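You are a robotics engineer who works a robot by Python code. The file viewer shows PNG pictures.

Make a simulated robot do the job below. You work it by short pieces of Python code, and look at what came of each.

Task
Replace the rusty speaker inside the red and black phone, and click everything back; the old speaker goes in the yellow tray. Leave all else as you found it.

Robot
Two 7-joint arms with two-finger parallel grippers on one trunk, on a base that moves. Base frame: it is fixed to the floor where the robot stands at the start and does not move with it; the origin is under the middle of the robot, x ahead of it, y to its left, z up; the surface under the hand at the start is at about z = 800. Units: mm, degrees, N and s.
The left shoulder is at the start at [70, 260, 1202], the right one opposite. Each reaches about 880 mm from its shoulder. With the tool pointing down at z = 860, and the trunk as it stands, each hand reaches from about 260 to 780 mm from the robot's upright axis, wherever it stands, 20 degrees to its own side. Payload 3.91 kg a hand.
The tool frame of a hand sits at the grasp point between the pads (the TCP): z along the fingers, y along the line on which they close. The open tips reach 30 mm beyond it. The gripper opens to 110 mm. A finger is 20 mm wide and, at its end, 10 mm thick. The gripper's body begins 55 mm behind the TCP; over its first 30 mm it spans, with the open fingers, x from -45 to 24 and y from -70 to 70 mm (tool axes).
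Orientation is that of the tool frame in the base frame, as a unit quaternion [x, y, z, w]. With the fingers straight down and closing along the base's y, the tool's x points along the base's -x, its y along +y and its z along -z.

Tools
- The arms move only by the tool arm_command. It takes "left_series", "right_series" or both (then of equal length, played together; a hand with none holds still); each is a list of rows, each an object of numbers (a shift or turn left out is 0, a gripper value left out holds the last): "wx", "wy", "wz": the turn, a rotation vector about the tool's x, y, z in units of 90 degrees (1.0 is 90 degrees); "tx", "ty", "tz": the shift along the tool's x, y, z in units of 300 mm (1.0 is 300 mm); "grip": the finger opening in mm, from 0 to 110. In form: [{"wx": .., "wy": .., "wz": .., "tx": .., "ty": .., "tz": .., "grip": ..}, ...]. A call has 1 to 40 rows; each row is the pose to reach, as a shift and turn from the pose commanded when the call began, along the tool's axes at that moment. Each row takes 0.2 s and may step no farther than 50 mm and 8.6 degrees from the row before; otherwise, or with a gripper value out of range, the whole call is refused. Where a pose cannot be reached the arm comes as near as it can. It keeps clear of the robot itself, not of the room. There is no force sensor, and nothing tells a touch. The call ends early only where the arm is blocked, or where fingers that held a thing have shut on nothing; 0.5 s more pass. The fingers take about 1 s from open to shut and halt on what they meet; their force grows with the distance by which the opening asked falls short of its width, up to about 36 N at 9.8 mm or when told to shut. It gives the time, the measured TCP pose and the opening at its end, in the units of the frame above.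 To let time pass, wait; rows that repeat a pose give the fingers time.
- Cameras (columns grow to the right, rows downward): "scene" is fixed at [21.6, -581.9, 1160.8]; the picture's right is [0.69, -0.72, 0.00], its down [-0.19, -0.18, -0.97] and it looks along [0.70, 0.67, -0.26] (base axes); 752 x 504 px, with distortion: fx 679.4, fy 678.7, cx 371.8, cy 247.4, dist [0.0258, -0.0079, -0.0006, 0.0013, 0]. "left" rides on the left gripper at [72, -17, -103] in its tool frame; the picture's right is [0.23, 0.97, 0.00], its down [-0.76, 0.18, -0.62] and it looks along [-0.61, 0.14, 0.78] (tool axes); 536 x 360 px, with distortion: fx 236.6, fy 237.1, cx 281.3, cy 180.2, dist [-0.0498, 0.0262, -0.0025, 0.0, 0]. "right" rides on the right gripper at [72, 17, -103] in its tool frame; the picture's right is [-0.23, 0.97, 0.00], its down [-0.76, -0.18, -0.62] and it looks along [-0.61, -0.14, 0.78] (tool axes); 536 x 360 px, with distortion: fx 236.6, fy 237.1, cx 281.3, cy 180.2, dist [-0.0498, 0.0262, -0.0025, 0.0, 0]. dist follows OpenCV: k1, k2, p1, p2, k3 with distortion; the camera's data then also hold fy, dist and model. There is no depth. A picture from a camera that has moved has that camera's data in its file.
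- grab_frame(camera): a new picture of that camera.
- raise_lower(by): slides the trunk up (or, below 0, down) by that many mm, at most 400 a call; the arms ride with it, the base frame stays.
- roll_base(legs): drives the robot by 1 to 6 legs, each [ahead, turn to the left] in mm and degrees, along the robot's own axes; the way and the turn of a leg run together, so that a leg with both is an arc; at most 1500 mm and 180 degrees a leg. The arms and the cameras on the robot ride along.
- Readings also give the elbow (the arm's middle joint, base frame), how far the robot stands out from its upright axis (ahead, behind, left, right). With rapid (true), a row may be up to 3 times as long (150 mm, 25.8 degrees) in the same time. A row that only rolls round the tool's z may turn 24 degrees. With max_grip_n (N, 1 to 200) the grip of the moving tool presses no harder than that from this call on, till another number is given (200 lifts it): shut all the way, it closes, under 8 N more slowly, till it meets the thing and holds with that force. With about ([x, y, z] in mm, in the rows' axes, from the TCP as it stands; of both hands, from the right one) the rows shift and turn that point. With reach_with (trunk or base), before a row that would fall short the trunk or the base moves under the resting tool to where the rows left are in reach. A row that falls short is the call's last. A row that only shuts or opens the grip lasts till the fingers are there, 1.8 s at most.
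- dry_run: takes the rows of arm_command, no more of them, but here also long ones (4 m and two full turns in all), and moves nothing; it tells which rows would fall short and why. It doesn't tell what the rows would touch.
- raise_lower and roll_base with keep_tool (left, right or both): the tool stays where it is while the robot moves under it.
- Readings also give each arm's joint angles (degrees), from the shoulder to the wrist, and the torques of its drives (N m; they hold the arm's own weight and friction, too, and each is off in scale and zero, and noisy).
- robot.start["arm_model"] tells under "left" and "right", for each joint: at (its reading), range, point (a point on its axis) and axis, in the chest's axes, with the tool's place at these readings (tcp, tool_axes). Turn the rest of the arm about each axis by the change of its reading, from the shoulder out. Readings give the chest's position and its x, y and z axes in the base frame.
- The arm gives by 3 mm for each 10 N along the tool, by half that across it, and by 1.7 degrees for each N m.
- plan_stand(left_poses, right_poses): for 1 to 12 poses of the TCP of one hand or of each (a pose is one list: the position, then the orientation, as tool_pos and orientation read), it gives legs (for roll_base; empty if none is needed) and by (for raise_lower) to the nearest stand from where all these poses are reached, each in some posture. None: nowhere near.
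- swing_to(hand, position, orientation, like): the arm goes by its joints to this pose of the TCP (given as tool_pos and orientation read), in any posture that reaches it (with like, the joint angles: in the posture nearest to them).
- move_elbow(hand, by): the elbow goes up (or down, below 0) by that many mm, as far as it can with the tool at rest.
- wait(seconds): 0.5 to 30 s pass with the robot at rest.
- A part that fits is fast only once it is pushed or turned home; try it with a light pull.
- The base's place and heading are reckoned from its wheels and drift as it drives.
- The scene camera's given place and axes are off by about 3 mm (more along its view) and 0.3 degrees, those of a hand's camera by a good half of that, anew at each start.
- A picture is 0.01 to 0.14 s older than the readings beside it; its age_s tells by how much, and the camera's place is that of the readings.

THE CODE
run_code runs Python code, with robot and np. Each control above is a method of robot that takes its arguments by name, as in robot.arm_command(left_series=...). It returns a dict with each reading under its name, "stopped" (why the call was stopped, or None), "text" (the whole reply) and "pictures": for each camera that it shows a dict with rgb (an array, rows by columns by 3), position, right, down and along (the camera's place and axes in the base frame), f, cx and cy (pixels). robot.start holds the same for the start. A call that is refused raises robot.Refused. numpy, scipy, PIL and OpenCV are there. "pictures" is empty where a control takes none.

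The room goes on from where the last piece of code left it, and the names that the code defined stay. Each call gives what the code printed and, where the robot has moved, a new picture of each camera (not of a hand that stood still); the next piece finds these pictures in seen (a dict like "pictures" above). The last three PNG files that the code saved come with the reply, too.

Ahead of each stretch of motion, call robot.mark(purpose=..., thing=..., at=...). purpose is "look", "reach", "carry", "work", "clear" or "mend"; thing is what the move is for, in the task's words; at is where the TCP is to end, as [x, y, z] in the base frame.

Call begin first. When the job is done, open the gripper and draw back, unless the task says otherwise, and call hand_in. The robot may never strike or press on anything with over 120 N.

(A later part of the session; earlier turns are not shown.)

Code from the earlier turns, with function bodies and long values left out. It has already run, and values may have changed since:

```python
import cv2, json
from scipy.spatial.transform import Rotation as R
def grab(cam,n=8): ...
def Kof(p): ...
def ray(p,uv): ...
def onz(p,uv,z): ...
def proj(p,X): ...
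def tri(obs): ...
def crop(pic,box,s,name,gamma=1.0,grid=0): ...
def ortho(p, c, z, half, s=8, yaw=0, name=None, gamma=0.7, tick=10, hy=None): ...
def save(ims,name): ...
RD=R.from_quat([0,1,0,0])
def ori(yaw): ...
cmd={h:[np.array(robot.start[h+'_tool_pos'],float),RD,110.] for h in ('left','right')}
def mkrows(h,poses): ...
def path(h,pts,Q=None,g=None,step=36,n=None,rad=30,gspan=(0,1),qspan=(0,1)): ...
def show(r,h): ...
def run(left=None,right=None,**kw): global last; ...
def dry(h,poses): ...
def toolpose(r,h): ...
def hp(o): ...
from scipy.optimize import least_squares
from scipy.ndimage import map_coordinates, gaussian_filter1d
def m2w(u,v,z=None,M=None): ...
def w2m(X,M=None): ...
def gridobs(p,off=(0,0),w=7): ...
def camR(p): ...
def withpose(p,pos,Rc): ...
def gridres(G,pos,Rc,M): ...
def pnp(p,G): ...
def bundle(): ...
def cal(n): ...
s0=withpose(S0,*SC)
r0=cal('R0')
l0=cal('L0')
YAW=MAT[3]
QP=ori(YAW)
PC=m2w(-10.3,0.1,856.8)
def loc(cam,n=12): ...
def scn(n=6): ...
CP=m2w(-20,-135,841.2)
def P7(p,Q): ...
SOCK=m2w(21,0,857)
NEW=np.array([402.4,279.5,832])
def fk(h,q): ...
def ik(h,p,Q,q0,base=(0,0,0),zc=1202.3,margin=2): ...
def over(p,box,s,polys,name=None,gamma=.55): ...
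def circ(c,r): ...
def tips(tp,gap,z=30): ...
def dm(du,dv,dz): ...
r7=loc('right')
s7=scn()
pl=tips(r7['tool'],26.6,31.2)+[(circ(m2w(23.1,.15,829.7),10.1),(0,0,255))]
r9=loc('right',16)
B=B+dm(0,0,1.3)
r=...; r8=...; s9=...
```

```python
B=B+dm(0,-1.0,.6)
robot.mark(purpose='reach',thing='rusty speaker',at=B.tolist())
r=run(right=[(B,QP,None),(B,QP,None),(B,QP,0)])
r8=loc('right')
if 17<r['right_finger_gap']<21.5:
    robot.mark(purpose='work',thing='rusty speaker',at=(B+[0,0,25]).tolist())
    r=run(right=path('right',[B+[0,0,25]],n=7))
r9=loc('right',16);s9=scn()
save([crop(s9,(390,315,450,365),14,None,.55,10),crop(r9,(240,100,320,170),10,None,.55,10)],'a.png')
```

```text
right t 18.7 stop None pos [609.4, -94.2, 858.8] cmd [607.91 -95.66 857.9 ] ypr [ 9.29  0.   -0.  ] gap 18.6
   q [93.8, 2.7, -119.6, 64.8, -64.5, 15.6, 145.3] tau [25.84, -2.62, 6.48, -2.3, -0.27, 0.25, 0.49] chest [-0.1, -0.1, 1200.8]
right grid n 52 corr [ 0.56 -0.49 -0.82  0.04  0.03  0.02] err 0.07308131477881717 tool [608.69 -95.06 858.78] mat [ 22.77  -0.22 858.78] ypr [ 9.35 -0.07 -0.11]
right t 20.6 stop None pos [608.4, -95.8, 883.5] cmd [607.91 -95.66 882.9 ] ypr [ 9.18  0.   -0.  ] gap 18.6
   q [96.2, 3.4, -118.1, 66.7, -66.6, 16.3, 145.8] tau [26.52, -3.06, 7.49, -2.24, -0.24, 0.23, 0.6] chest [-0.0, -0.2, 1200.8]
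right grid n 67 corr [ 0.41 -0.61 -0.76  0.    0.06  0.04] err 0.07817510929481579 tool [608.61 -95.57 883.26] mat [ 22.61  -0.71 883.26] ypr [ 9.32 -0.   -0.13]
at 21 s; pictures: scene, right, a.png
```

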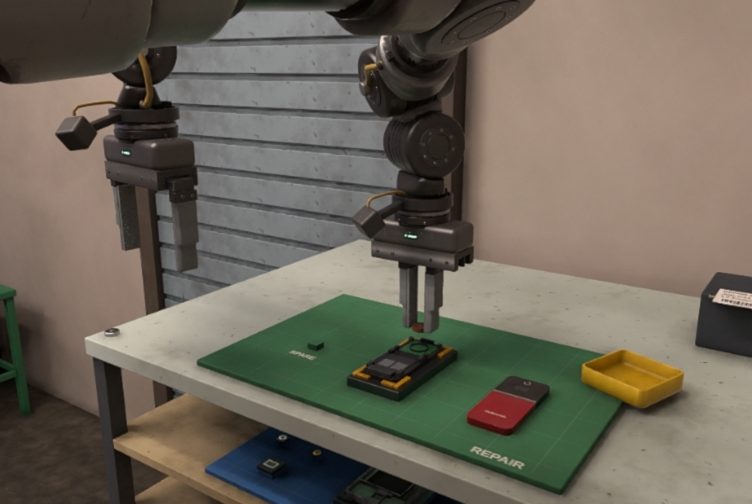

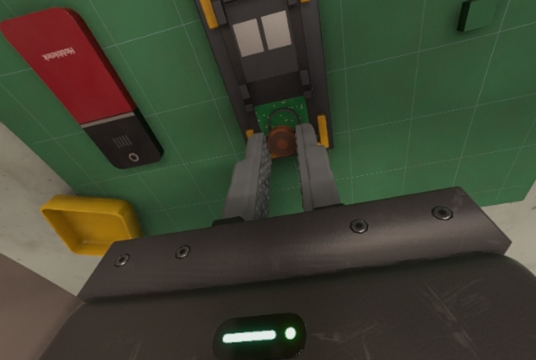

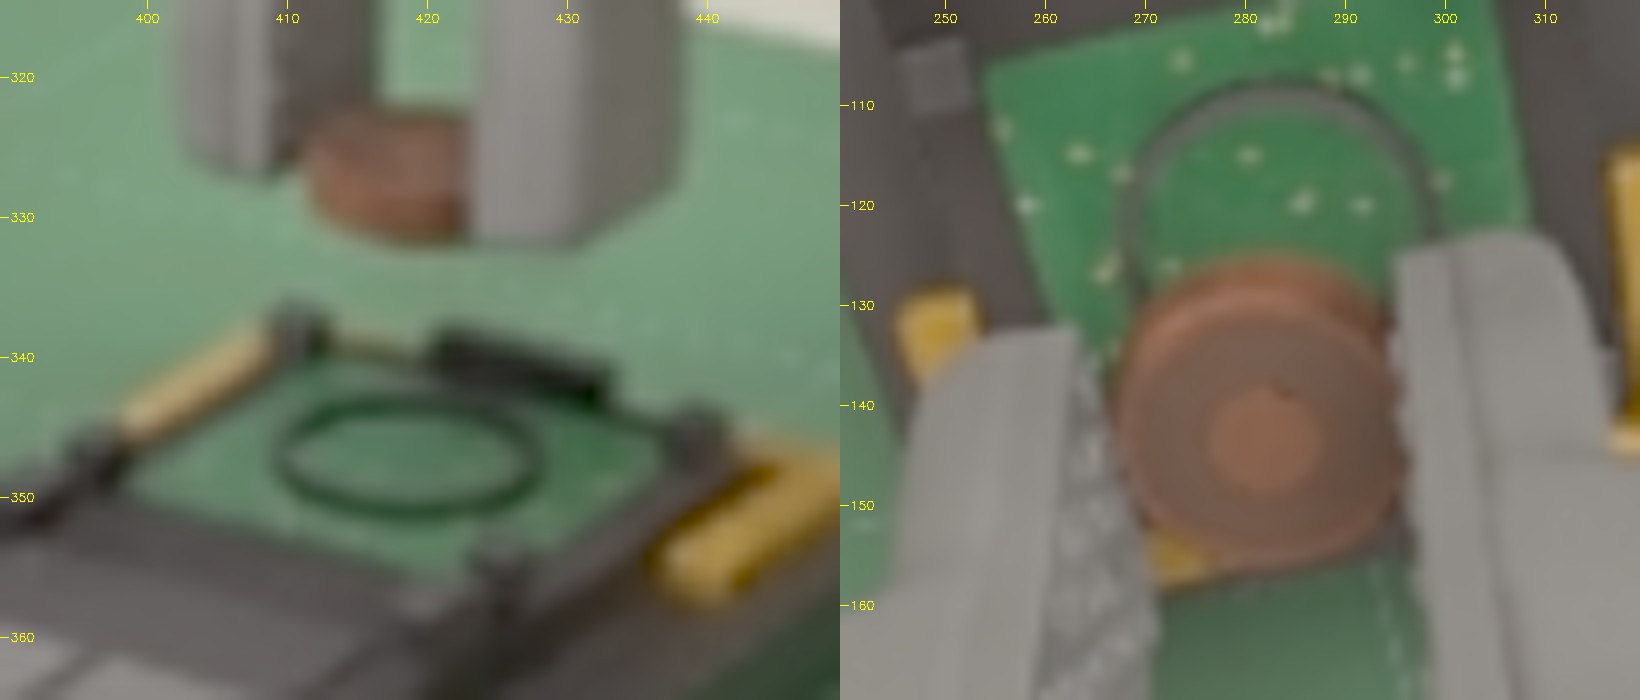

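```python
save([ortho(p,(722,-305),827,65,4,yaw=-11) for p in (s9,r0,r9)],'a.png')
save([ortho(p,(722,-305),809,65,4,yaw=-11) for p in (s9,r0,r9)],'b.png')
for tilt in (0,6,10):
    QT=R.from_euler('z',0,degrees=True)*R.from_euler('y',-tilt,degrees=True)*RD
    T=np.array([716,-303,811.])-QT.apply([0,0,34.2])
    pp=path('right',[T+[-4,0,55],T],QT,n=12,rad=30);print(tilt,T);dry('right',pp)
```

```text
0 [ 716.  -303.   845.2]
right hand would fall short: row 10, 11, 12 (row 10: joint 3 at its end (1 is at the shoulder); short by 17.0 mm and 1.0 degrees; another posture of the arm reaches the last pose; with reach_with the robot looks for a place from which the rows are in reach)
6 [ 712.43 -303.    845.01]
every row is in reach
10 [ 710.06 -303.    844.68]
every row is in reach
at 21 s; pictures: scene, a.png, b.png
```

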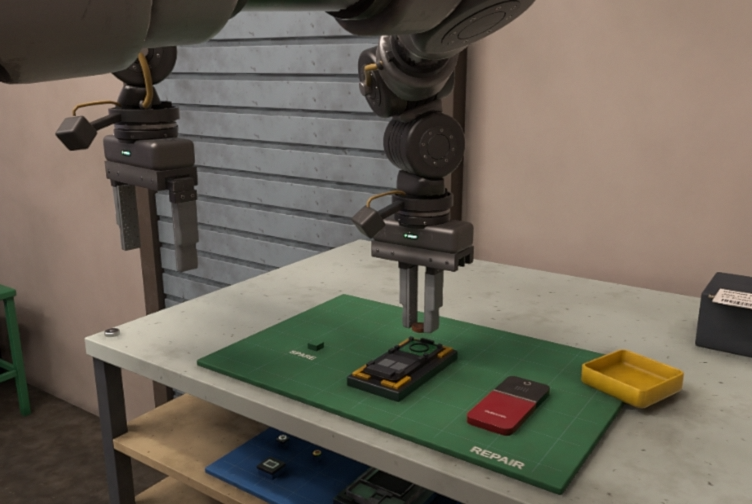

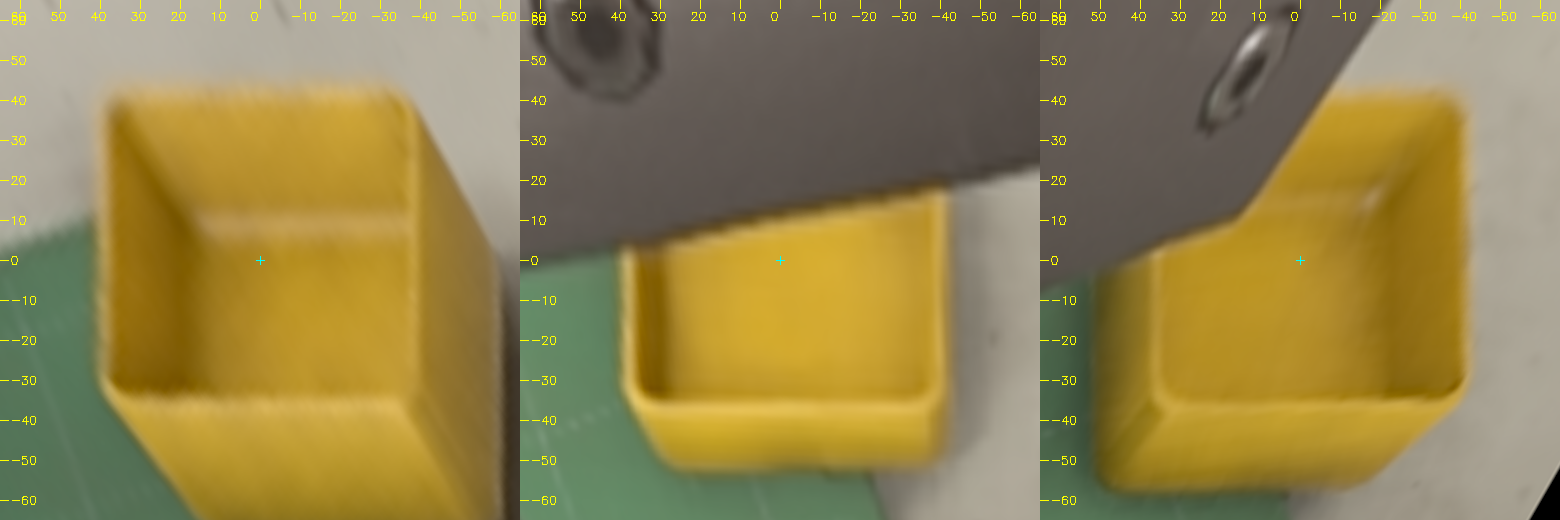

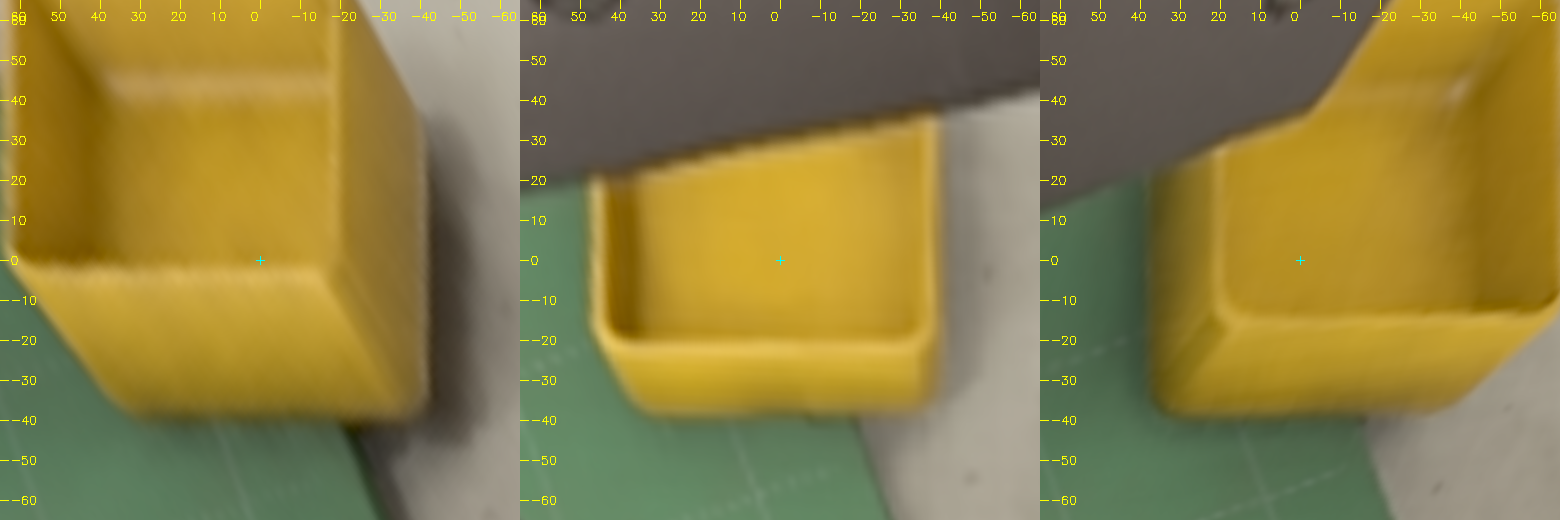

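```python
QT=R.from_euler('z',-5,degrees=True)*R.from_euler('y',-8,degrees=True)*RD
T=np.array([714,-302,811.])-QT.apply([0,0,34.2])
pp=path('right',[T+[-4,0,55],T],QT,n=12,rad=25,qspan=(0,.8))
robot.mark(purpose='carry',thing='rusty speaker to the yellow tray',at=T.tolist())
r=run(right=pp)
r10=loc('right',6);s10=scn()
save([crop(s10,(570,320,700,420),7,None,.8,10),crop(r10,(210,80,350,220),5,None,.8,10)],'a.png')
```

```text
right t 23.5 stop None pos [711.3, -300.8, 845.3] cmd [ 709.26 -301.59  844.87] ypr [-4.89 -7.77 -0.91] gap 18.6
   q [89.6, 13.5, -126.7, 40.0, -57.6, 21.9, 130.3] tau [28.3, -1.16, 4.99, -3.86, 0.13, 0.19, 0.62] chest [0.8, -0.9, 1200.6]
right grid n 14 corr [-0.16 -0.06 -0.51 -0.2  -0.01 -0.04] err 0.04143001389513469 tool [ 709.94 -300.47  846.14] mat [  90.49 -218.99  846.14] ypr [-4.86 -7.78 -1.16]
at 24 s; pictures: scene, right, a.png
```

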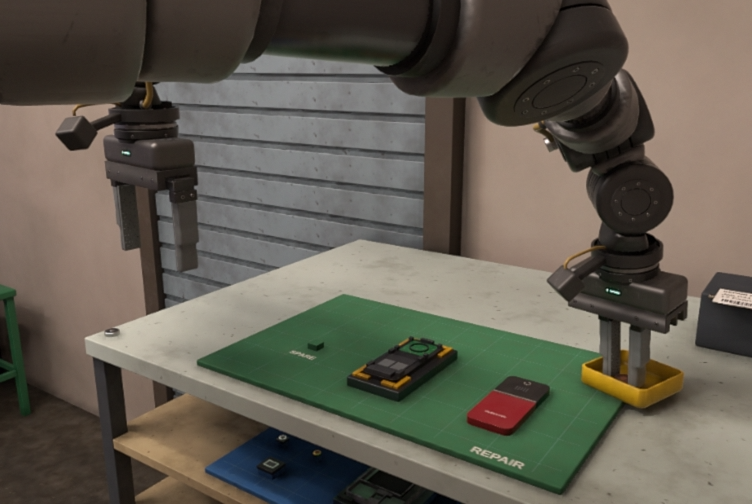

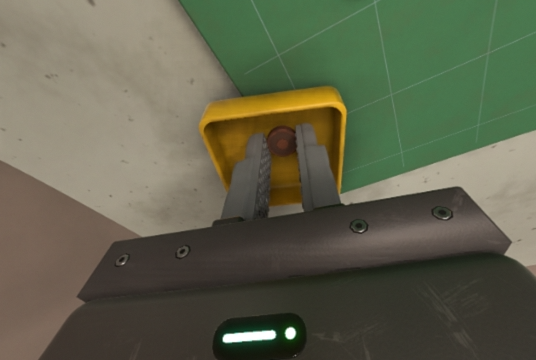

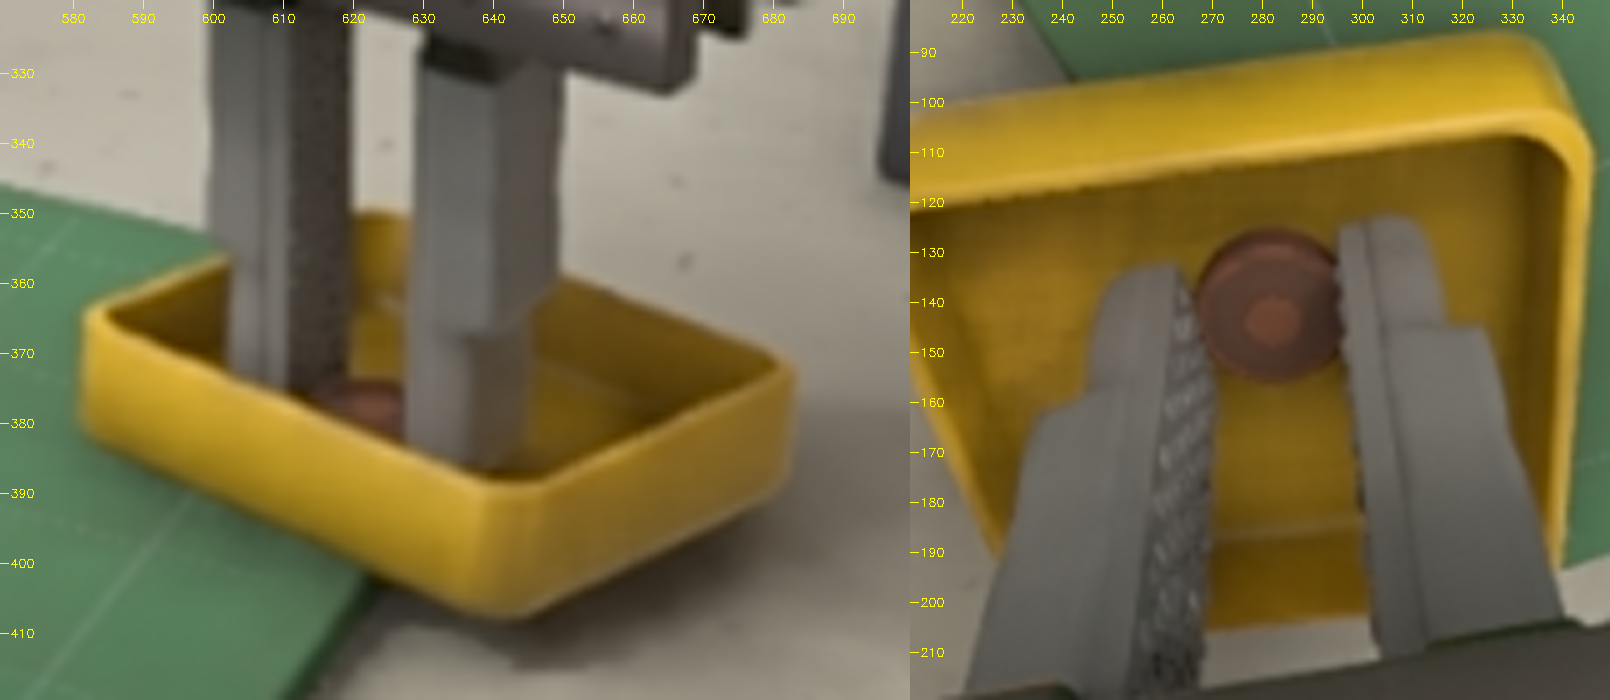

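```python
qr=np.array([94,7,-117,76,-64,10,151.]); ql=np.array([95,0,-110,80,-70,10,-160.])
for b in ((0,0,-15),(0,0,-20),(40,-4,-12),(60,-6,-12),(60,-8,-16),(40,-6,-18)):
    print(b)
    for y in (9,17): print('   L',y,*ik('left',SOCK,ori(y),ql,b,margin=4),*ik('left',SOCK+[0,0,40],ori(y),ql,b,margin=4))
    print('   R',*ik('right',CP,QP,qr,b,margin=4),*ik('right',PC,QP,qr,b,margin=4))
for y in (35,45,60):
    pp=path('left',[NEW+[-5,-10,85],NEW+[0,0,30]],ori(y),34,rad=60);print(y,len(pp));dry('left',pp+[(NEW,ori(y),None)])
print(onz(s0,(695,345),800.5),onz(s0,(751,356),800.5),onz(s0,(701,293),870))
```

```text
(0, 0, -15)
   L 9 [  99.69   -5.62 -137.93   65.73  -46.84   27.27 -168.  ] 0.0 [ 104.03   -4.52 -135.68   68.51  -49.39   28.96 -168.  ] 0.0
   L 17 [  95.83   -3.24 -127.53   62.36  -57.86   21.92 -168.  ] 0.0 [  99.74   -2.08 -124.81   64.96  -61.23   23.17 -168.  ] 0.0
   R [  90.2    -3.52 -121.2    51.33  -64.8    19.07  125.05] 0.0 [  88.16  -18.49 -113.74   41.65  -72.83   15.89  128.88] 0.0
(0, 0, -20)
   L 9 [  99.48    3.43 -132.73   72.84  -51.39   20.64 -168.  ] 0.0 [ 103.46    4.62 -130.28   75.34  -54.62   22.34 -168.  ] 0.0
   L 17 [  94.09    6.5  -119.49   69.37  -63.88   13.71 -168.  ] 0.0 [  97.33    7.71 -116.03   71.56  -68.28   14.65 -168.  ] 0.0
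   R [  86.26  -15.32 -121.36   31.2   -69.9    23.53  112.72] 0.0 [  85.03  -19.   -101.62   42.67  -78.5     3.98  123.57] 30.0
(40, -4, -12)
   L 9 [  98.54   -5.98 -129.31   71.39  -53.57   20.12 -168.  ] 0.0 [ 102.42   -4.68 -126.13   73.87  -56.92   21.71 -168.  ] 0.0
   L 17 [  93.04   -3.25 -116.84   67.73  -65.83   12.77 -168.  ] 0.0 [  96.45   -2.11 -113.34   70.07  -69.79   13.95 -167.65] 0.0
   R [  93.64    6.85 -121.01   74.41  -61.22   11.39  138.45] 0.0 [  91.79   -7.72 -113.42   68.61  -68.42   10.1   146.85] 0.0
(60, -6, -12)
   L 9 [  96.57   -3.39 -122.41   75.64  -59.45   14.14 -168.  ] 0.0 [  99.85   -1.99 -118.37   77.87  -63.72   15.47 -168.  ] 0.0
   L 17 [  92.42   -1.58 -113.82   73.36  -67.66    9.   -164.79] 0.0 [  96.38   -0.7  -111.54   76.04  -70.44   11.32 -163.51] 0.0
   R [  93.83    8.94 -119.78   80.62  -61.69    8.32  141.74] 0.0 [  91.25   -5.82 -111.     74.73  -69.87    6.67  150.46] 0.0
(60, -8, -16)
   L 9 [  93.83    4.3  -115.56   80.47  -65.63    7.84 -168.  ] 0.0 [  97.8     5.18 -113.35   83.09  -68.39   10.38 -166.71] 0.0
   L 17 [  92.52    4.81 -112.97   79.88  -67.99    6.39 -161.19] 0.0 [  96.47    5.64 -110.82   82.52  -70.78    8.97 -159.78] 0.0
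   R [  93.49    2.57 -120.36   74.63  -61.52   11.07  138.89] 0.0 [  91.04  -11.98 -111.78   68.03  -69.83    9.02  146.39] 0.0
(40, -6, -18)
   L 9 [  96.04    5.38 -120.85   79.1   -61.19   11.41 -168.  ] 0.0 [  99.01    6.81 -116.63   81.22  -65.98   12.64 -168.  ] 0.0
   L 17 [  92.67    6.86 -113.8    77.48  -67.56    7.56 -163.43] 0.0 [  96.59    7.71 -111.79   80.1   -70.46    9.97 -162.14] 0.0
   R [  91.19   -2.45 -118.41   62.95  -64.73   13.61  131.13] 0.0 [  88.6   -17.04 -109.63   54.78  -73.35    9.85  136.46] 0.0
35 10
every row is in reach
45 10
every row is in reach
60 11
every row is in reach
[ 904.49 -312.42  800.5 ] [ 916.74 -374.43  800.5 ] [ 909.07 -310.14  870.  ]
at 24 s; pictures: scene
```

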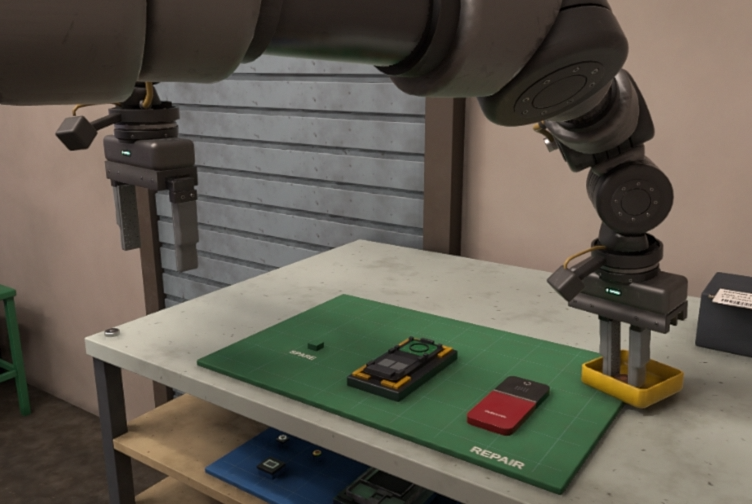

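```python
W=np.array([575,-205,920.])
robot.mark(purpose='clear',thing='rusty speaker in the yellow tray',at=W.tolist())
r=run(right=[(T,QT,27)]+path('right',[T+[-6,0,65],W],ori(23),62,n=11,rad=30,gspan=(.4,1),qspan=(.15,1)))
r11=loc('right',16);s11=scn(10)
QN=ori(35);N1=np.array([402.4,279.5,855.])
robot.mark(purpose='reach',thing='new speaker',at=N1.tolist())
r=run(left=path('left',[N1+[-4,-8,55],N1],QN,34,rad=60,gspan=(.2,1)))
l1=loc('left',24);s12=scn(10)
save([crop(s12,(70,270,160,360),8,None,.8,10),crop(l1,(235,90,325,180),8,None,.9,10)],'a.png')
save([ortho(p,m2w(23,0),826,28,9,yaw=YAW,tick=5,gamma=.55) for p in (s11,r11,r9)],'b.png')
```

```text
right t 26.5 stop None pos [576.8, -205.2, 921.4] cmd [ 575. -205.  920.] ypr [23.07  0.07 -0.25] gap 62.7
   q [102.1, 21.4, -117.1, 86.8, -68.2, 12.5, 132.0] tau [24.27, -2.85, 7.61, -2.89, -0.29, 0.31, 0.53] chest [0.2, -0.2, 1203.1]
right grid n 55 corr [ 1.09 -0.4  -1.09  0.03 -0.19 -0.13] err 0.10249151097420393 tool [ 577.45 -206.17  921.91] mat [ -25.54 -105.05  921.91] ypr [22.98 -0.18 -0.18]
left t 29.1 stop None pos [401.6, 279.1, 854.5] cmd [402.4 279.5 855. ] ypr [34.91  0.11 -0.03] gap 34.6
   q [95.3, 41.7, -118.5, 125.8, -67.0, -10.8, -154.2] tau [16.03, 0.03, 6.4, 0.96, -0.01, -0.15, 0.1] chest [0.3, -0.1, 1203.0]
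left grid n 0 corr None err None tool [402.23 279.34 854.96] mat [-122.32  401.95  854.96] ypr [34.91  0.27 -0.12]
at 29 s; pictures: scene, right, left, a.png, b.png
```

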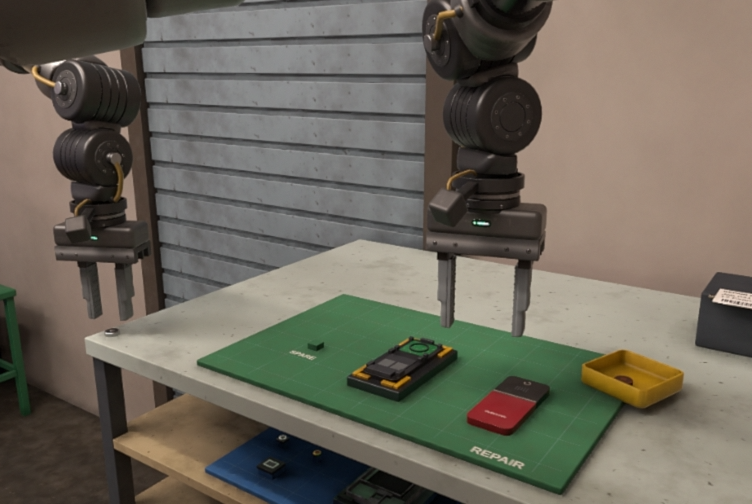

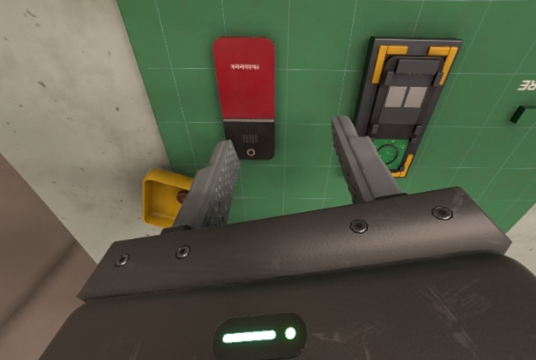

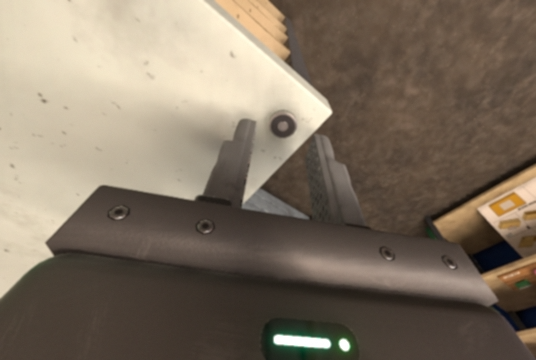

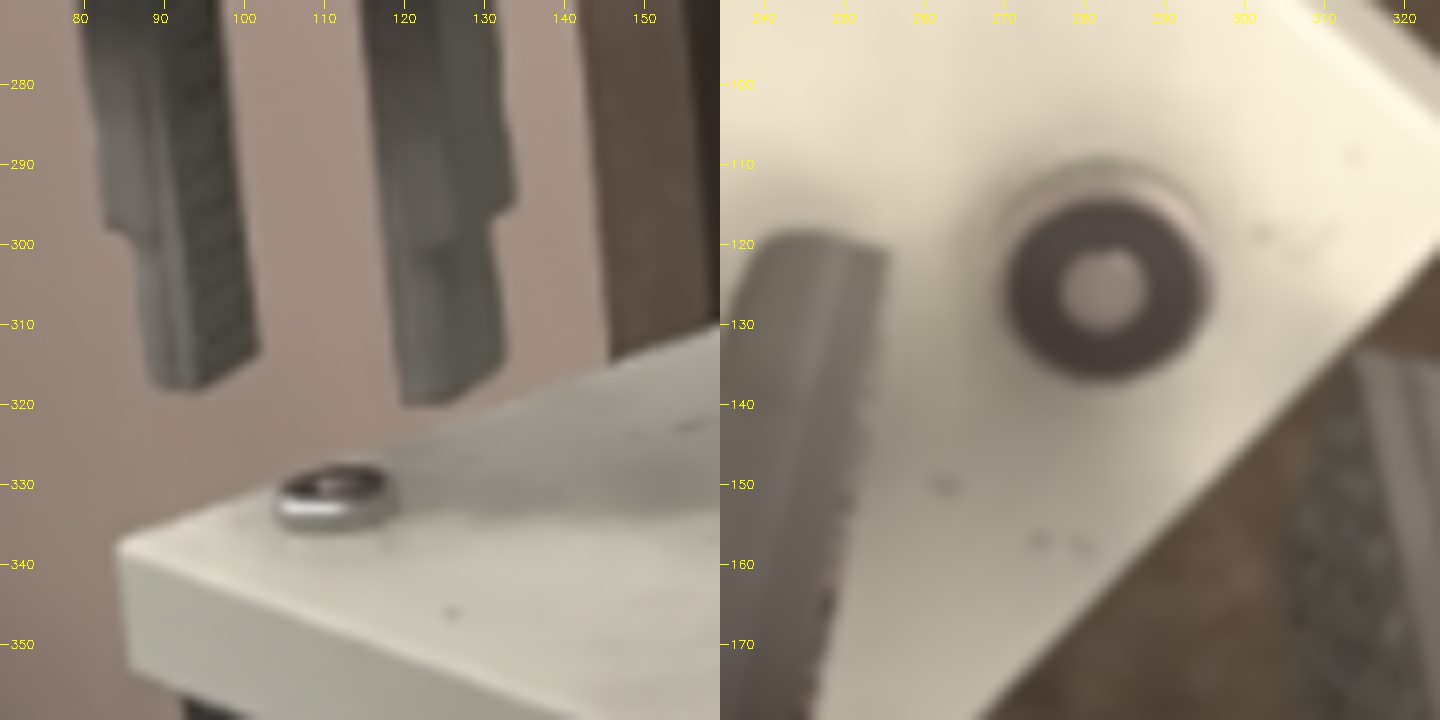

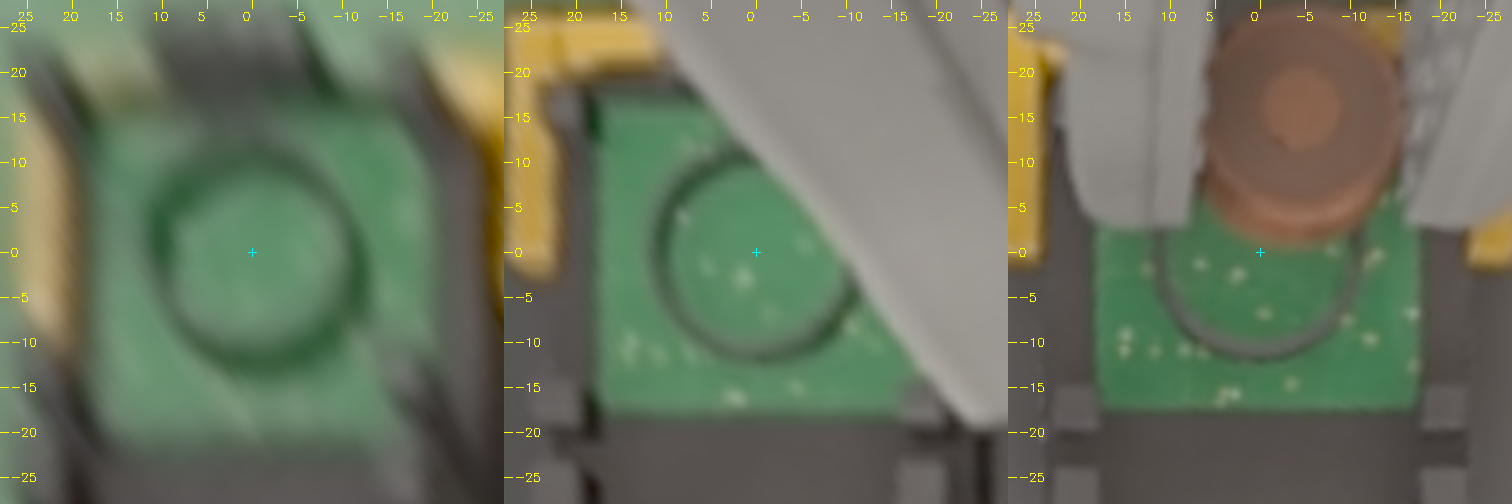

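```python
t,Q=l1['tool']
X,e=tri([(s12,(111.4,330.2)),(l1,(282.6,125.7)),(l0,(419.5,131.8))]);print('new top',X,e,Q.inv().apply(X-t))
for ob in ([(s12,(94,318.9)),(l1,(313.2,133.2))],[(s12,(119.5,320.4)),(l1,(256.2,120.8))]):
    Y,e=tri(ob);print(Y,Q.inv().apply(Y-t),e)
print('speck',tri([(s12,(126,346)),(l1,(262.5,150.2))]),'corner',tri([(s12,(84.5,338)),(l1,(332,112)),(l0,(443.5,111))]))
pl=tips(l1['tool'],34.6,30)+[(circ(X-[0,0,.3],10.),(0,0,255)),(circ(X-[0,0,5.3],10.),(255,0,0))]
save([over(s12,(80,295,140,345),14,pl,gamma=.8),over(l1,(235,95,330,165),10,pl,gamma=.9)],'a.png')
```

```text
new top [401.97 279.35 804.46] [0.45, 0.58, 0.31] [-0.04  0.12 50.5 ]
[384.71 289.01 823.34] [ 8.68 17.93 31.68] [0.09, 0.09]
[405.78 259.61 822.85] [  8.22 -18.24  32.13] [0.39, 0.39]
speck (array([436.23, 299.17, 767.68]), [6.35, 6.35]) corner (array([371.47, 297.32, 797.43]), [1.02, 0.74, 0.72])
at 29 s; pictures: a.png
```

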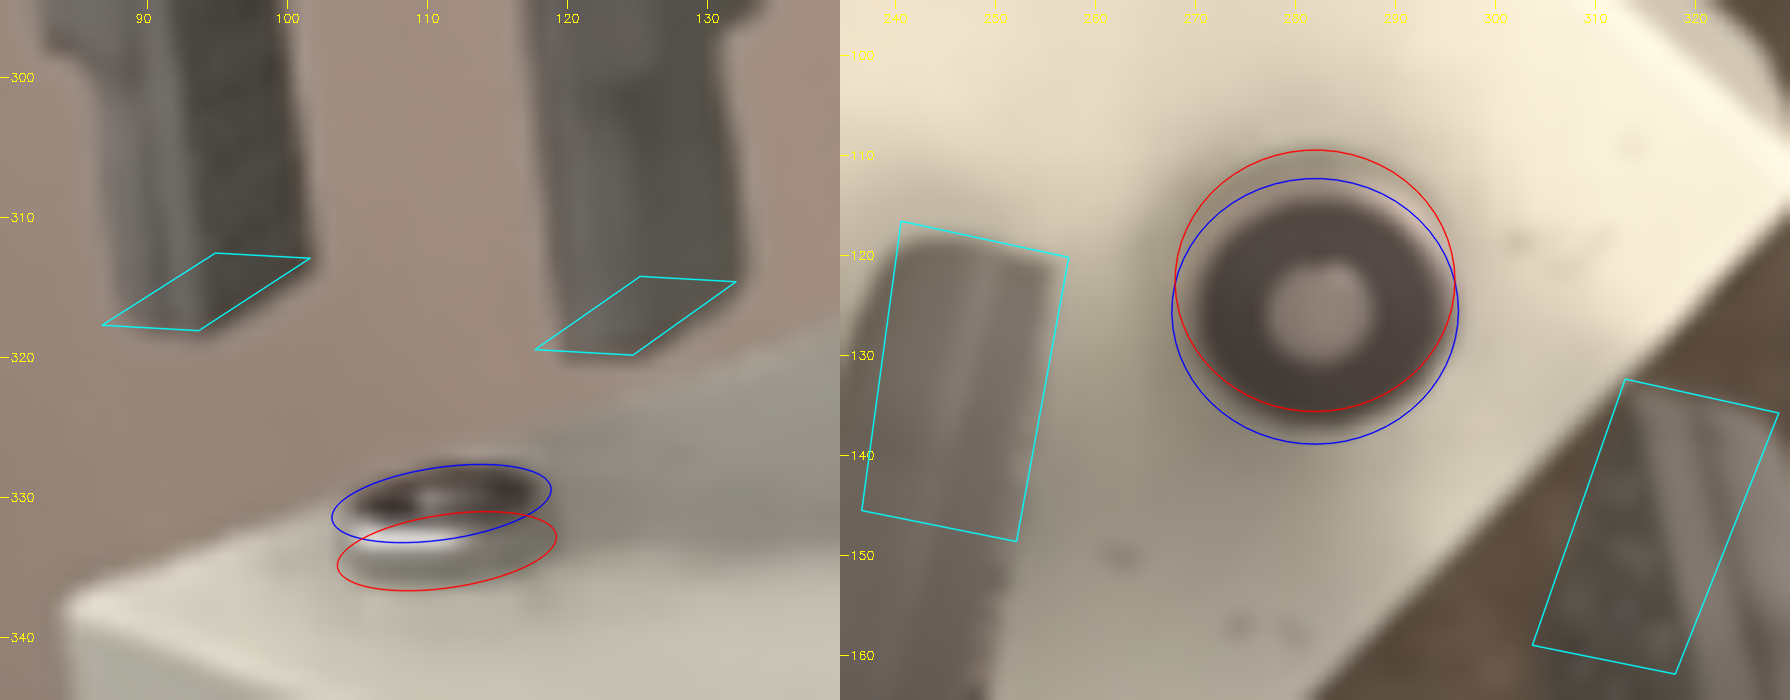

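```python
N2=N1+[0,0,-22.5]
robot.mark(purpose='reach',thing='new speaker',at=N2.tolist())
r=run(left=path('left',[N2],g=29,n=5))
l2=loc('left',24);s13=scn(10)
t,Q=l2['tool'];print(Q.inv().apply(X-t))
pl=tips(l2['tool'],29,31)+[(circ(X-[0,0,.3],10.),(0,0,255)),(circ(X-[0,0,5.3],10.),(255,0,0))]
save([over(s13,(80,295,140,345),14,pl,gamma=.8),over(l2,(235,105,330,175),10,pl,gamma=.9)],'a.png')
# height change of the hand as the scene camera sees it
def shift(a,b,box,guess):
    x0,y0,x1,y1=box; yy,xx=np.mgrid[y0:y1,x0:x1]; A=cv2.GaussianBlur(a['f32'].mean(2),(0,0),.8)[y0:y1,x0:x1]; Bm=cv2.GaussianBlur(b['f32'].mean(2),(0,0),.8).astype(float)
    s=least_squares(lambda x:(map_coordinates(Bm,[yy+x[1],xx+x[0]],order=1)*x[2]+x[3]-A).ravel(),[*guess,1,0],loss='soft_l1',f_scale=3);return s.x[:2]
print(shift(s12,s13,(50,215,150,262),(1.5,16.5)), proj(s13,l2['tool'][0]+[0,0,80])-proj(s12,l1['tool'][0]+[0,0,80]))
```

```text
left t 30.4 stop None pos [402.0, 279.2, 831.4] cmd [402.4 279.5 832.5] ypr [34.91  0.18 -0.18] gap 29.7
   q [91.9, 41.2, -119.0, 123.4, -65.4, -13.3, -156.2] tau [16.64, 0.36, 6.18, 1.14, 0.18, -0.09, 0.07] chest [0.5, -0.1, 1203.0]
left grid n 0 corr None err None tool [404.06 279.22 832.01] mat [-120.53  401.55  832.01] ypr [35.    0.09 -0.11]
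[ 1.57  1.33 27.56]
[ 2.35 16.75] [[ 3.28 16.49]]
at 30 s; pictures: scene, left, a.png
```

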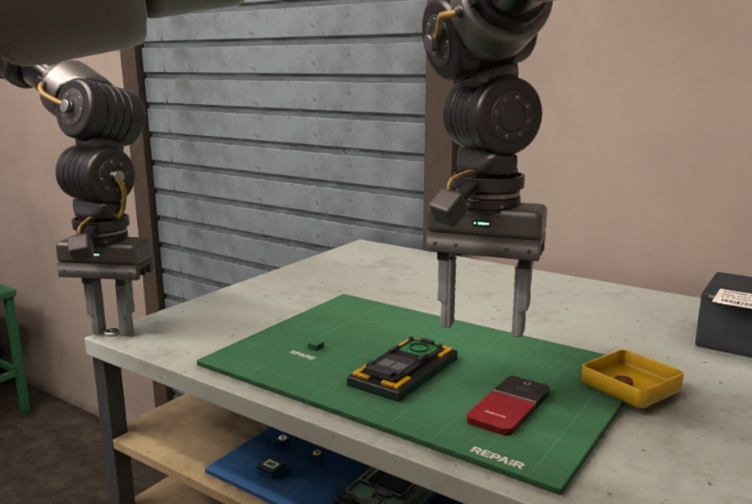

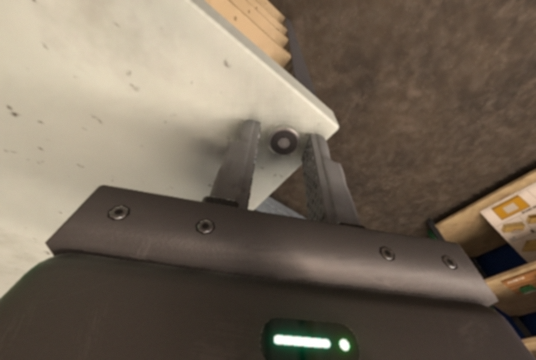

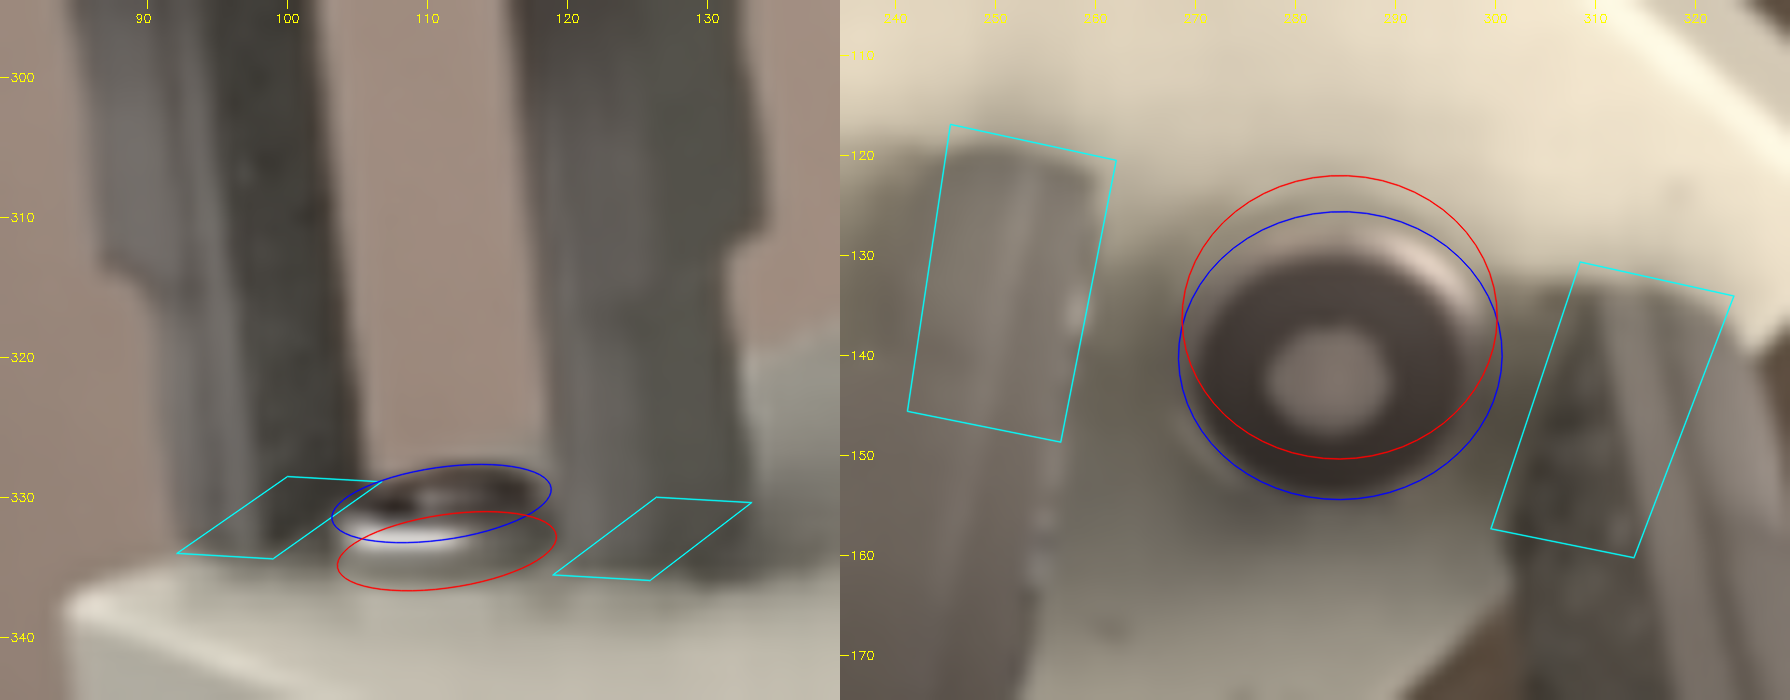

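```python
N2=N2+[0,0,.9]
robot.mark(purpose='reach',thing='new speaker',at=N2.tolist())
r=run(left=[(N2,QN,None),(N2,QN,0)],max_grip_n=20)
l3=loc('left',24);s14=scn(10);print(shift(s13,s14,(52,232,152,275),(0,0)))
N3=np.array([470,95,905.])
if 17<r['left_finger_gap']<21.5:
    robot.mark(purpose='carry',thing='new speaker',at=N3.tolist())
    r=run(left=path('left',[N2+[0,0,65],N3],ori(27),n=11,rad=40))
l4=loc('left',24);s15=scn(10)
q=proj(s15,N3-[0,0,30])[0].astype(int)
save([crop(s15,(q[0]-25,q[1]-30,q[0]+25,q[1]+20),14,None,.8,10),crop(l3,(255,105,315,175),10,None,.9,10),crop(l4,(255,105,315,175),10,None,.9,10)],'a.png')
print(r['stands out'])
```

```text
left t 31.7 stop None pos [401.7, 278.5, 833.0] cmd [402.4 279.5 833.4] ypr [34.91  0.18 -0.18] gap 18.8
   q [92.0, 41.2, -119.0, 123.5, -65.5, -13.3, -156.1] tau [15.66, -0.02, 6.56, 0.81, -0.01, 0.02, 0.1] chest [0.3, 0.0, 1203.0]
left grid n 0 corr None err None tool [403.54 280.47 831.94] mat [-120.85  402.87  831.94] ypr [34.97  0.18 -0.01]
[-0.4  -0.42]
left t 34.4 stop None pos [469.6, 94.7, 904.7] cmd [470.  95. 905.] ypr [27.29  0.11 -0.03] gap 18.8
   q [100.0, 12.3, -112.0, 107.0, -68.1, 3.8, -149.3] tau [19.23, 1.54, 7.45, -0.66, 0.14, -0.13, 0.11] chest [-0.1, 0.0, 1201.6]
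left grid n 46 corr [ 0.43 -0.43  0.58  0.13  0.03 -0.08] err 0.06520243876805647 tool [470.39  94.03 905.25] mat [-84.11 208.24 905.25] ypr [27.09  0.06  0.03]
[629.0, 284.0, 379.0, 452.0]
at 34 s; pictures: scene, left, a.png
```

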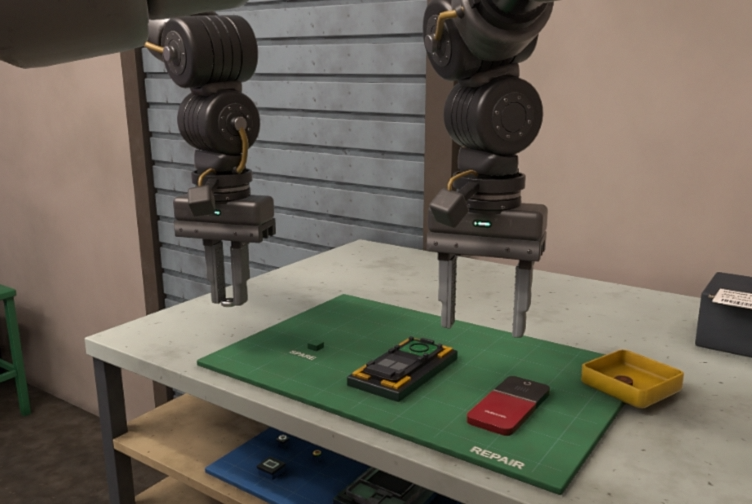

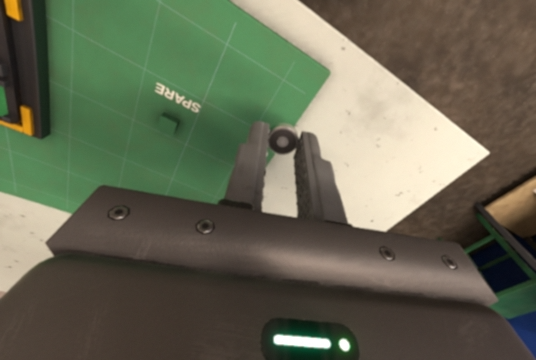

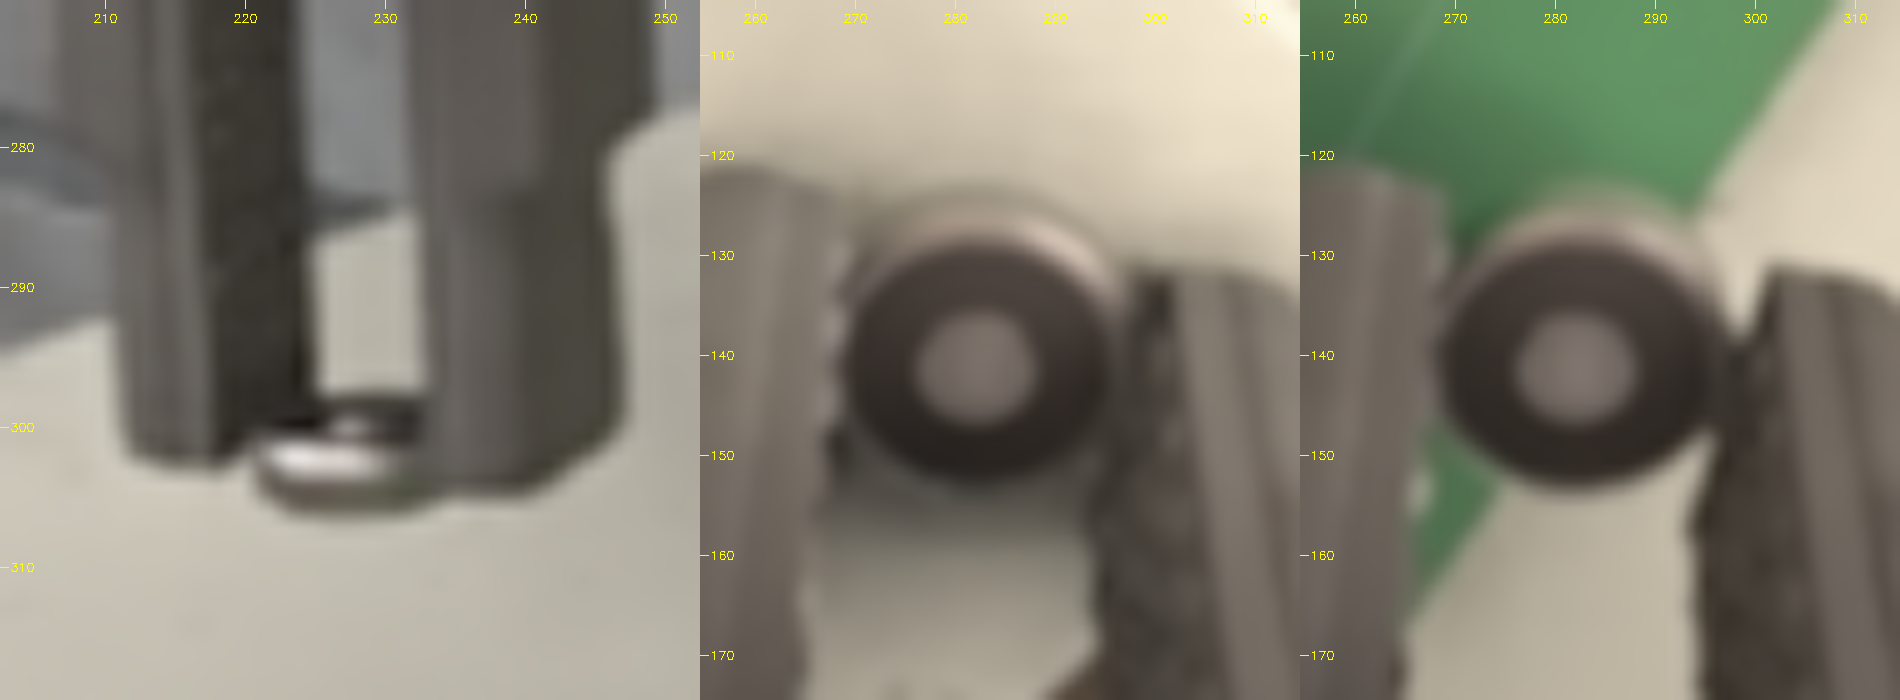

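```python
t,Q=l4['tool']
X,e=tri([(s15,(228.3,300)),(l4,(282.3,141))]);print('held',Q.inv().apply(X-t),e)
robot.mark(purpose='carry',thing='new speaker',at=[529,-27,905])
r=robot.roll_base(legs=[[50,-14]]);last=r;print(r['text'])
l5=loc('left',24);r12=loc('right');s16=scn()
```

```text
held [ 0.33  0.38 29.35] [0.19, 0.19]
time_s: 35.8
left_tool_pos: [527.8, -25.8, 904.2]
left_orientation: [-0.115, 0.993, -0.001, -0.001]
left_finger_gap: 18.8
left_joint angles: [100.0, 12.5, -112.0, 107.1, -68.1, 3.7, -149.3]
left_joint torques: [19.66, 1.55, 7.91, -1.12, 0.26, -0.19, 0.13]
left_elbow: [553.2, 193.5, 1254.5]
right_tool_pos: [558.7, -341.4, 920.6]
right_orientation: [-0.079, 0.997, -0.001, -0.002]
right_finger_gap: 62.7
right_joint angles: [102.1, 21.3, -117.0, 86.8, -68.3, 12.6, 132.1]
right_joint torques: [24.19, -2.65, 7.42, -1.79, -0.26, 0.12, 0.59]
right_elbow: [373.1, -471.9, 1265.6]
trunk travel left (down, up): [-712.0, 228.0]
robot x, y, heading: [49.8, -3.5, -14.1]
stands out: [627.0, 284.0, 381.0, 451.0]
chest position: [48.7, -3.4, 1203.0]
chest axes: [[0.9704, -0.2416, 0.001], [0.2416, 0.9704, -0.0011], [-0.0007, 0.0013, 1.0]]
left grid n 55 corr [ 0.44 -1.03 -0.34  0.03 -0.03 -0.15] err 0.0899041638107051 tool [527.86 -26.66 905.36] mat [-46.31  80.02 905.36] ypr [13.09 -0.03 -0.05]
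right grid n 28 corr [-1.13  0.53 -0.57 -0.15 -0.17 -0.08] err 0.06702712294887261 tool [ 557.23 -342.62  922.42] mat [ -66.94 -236.63  922.42] ypr [ 8.98 -0.05 -0.33]
at 36 s; pictures: scene, right, left
```

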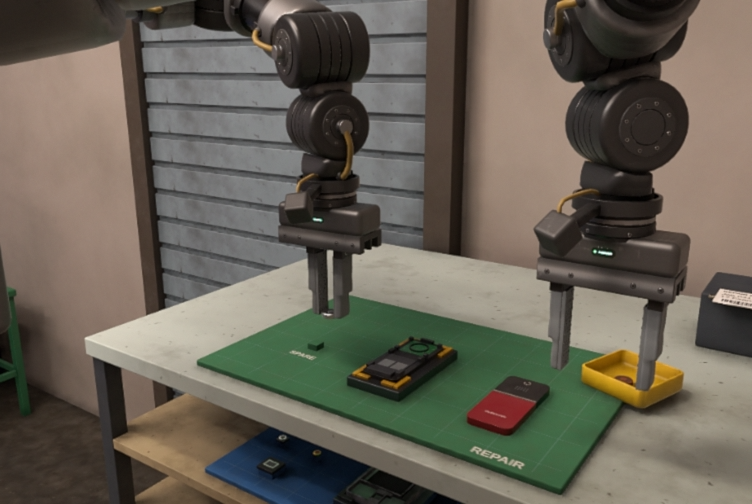

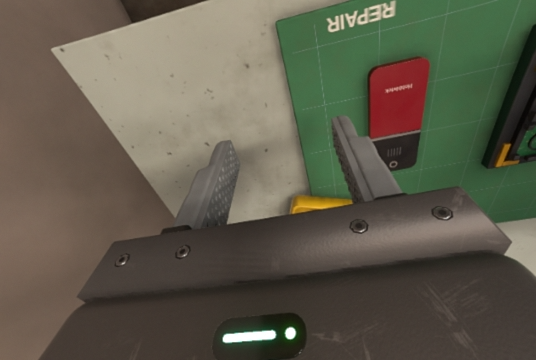

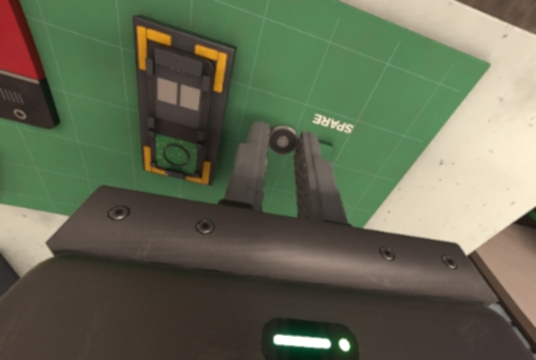

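```python
cmd['left'][:2]=[l5['tool'][0].copy(),l5['tool'][1]]; cmd['right'][:2]=[r12['tool'][0].copy(),r12['tool'][1]]
QS=ori(13); HELD=np.array([.6,.3,28.8])
SEAT=m2w(23.1,.15,829.7)
S1_=SEAT-QS.apply(HELD)+[0,0,6]
pp=path('left',[S1_+[0,0,28],S1_],QS,n=9,rad=22); dry('left',pp+[(S1_-[0,0,14],QS,None)])
robot.mark(purpose='carry',thing='new speaker',at=S1_.tolist())
r=run(left=pp)
l6=loc('left',32);s17=scn(12)
t,Q=l6['tool'];C=t+Q.apply(HELD);print(w2m(C))
pl=[(circ(C,10.),(0,0,255)),(circ(C,8.5),(0,255,255)),(circ(C-[0,0,5],10.),(255,0,0)),(circ(m2w(23.1,.15,826),11.8),(255,255,0)),(circ(m2w(23.1,.15,826),10.3),(255,255,0))]
save([over(s17,(395,320,445,360),18,pl,gamma=.7),over(l6,(252,108,312,168),12,pl,gamma=.8)],'a.png')
save([over(s17,(395,320,445,360),18,[],gamma=.7),over(l6,(252,108,312,168),12,[],gamma=.8)],'b.png')
save([ortho(p,m2w(23.1,0.15),826,26,10,yaw=YAW,tick=5,gamma=.7) for p in (l5,l6,r9)],'c.png')
```

```text
every row is in reach
left t 38.0 stop None pos [610.3, -93.9, 863.3] cmd [609.61 -94.79 864.5 ] ypr [13.21  0.23 -0.03] gap 18.8
   q [94.9, 0.7, -117.3, 74.8, -64.7, 11.8, -167.3] tau [22.25, 1.93, 6.54, -2.03, 0.14, -0.14, 0.12] chest [49.0, -6.2, 1201.7]
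left grid n 56 corr [-1.54 -1.57  0.05  0.05 -0.04 -0.03] err 0.07484747338223907 tool [609.2  -94.29 863.93] mat [ 23.39   0.46 863.93] ypr [13.14 -0.05  0.04]
[ 22.8    0.73 835.13]
at 38 s; pictures: scene, left, a.png, b.png, c.png
```

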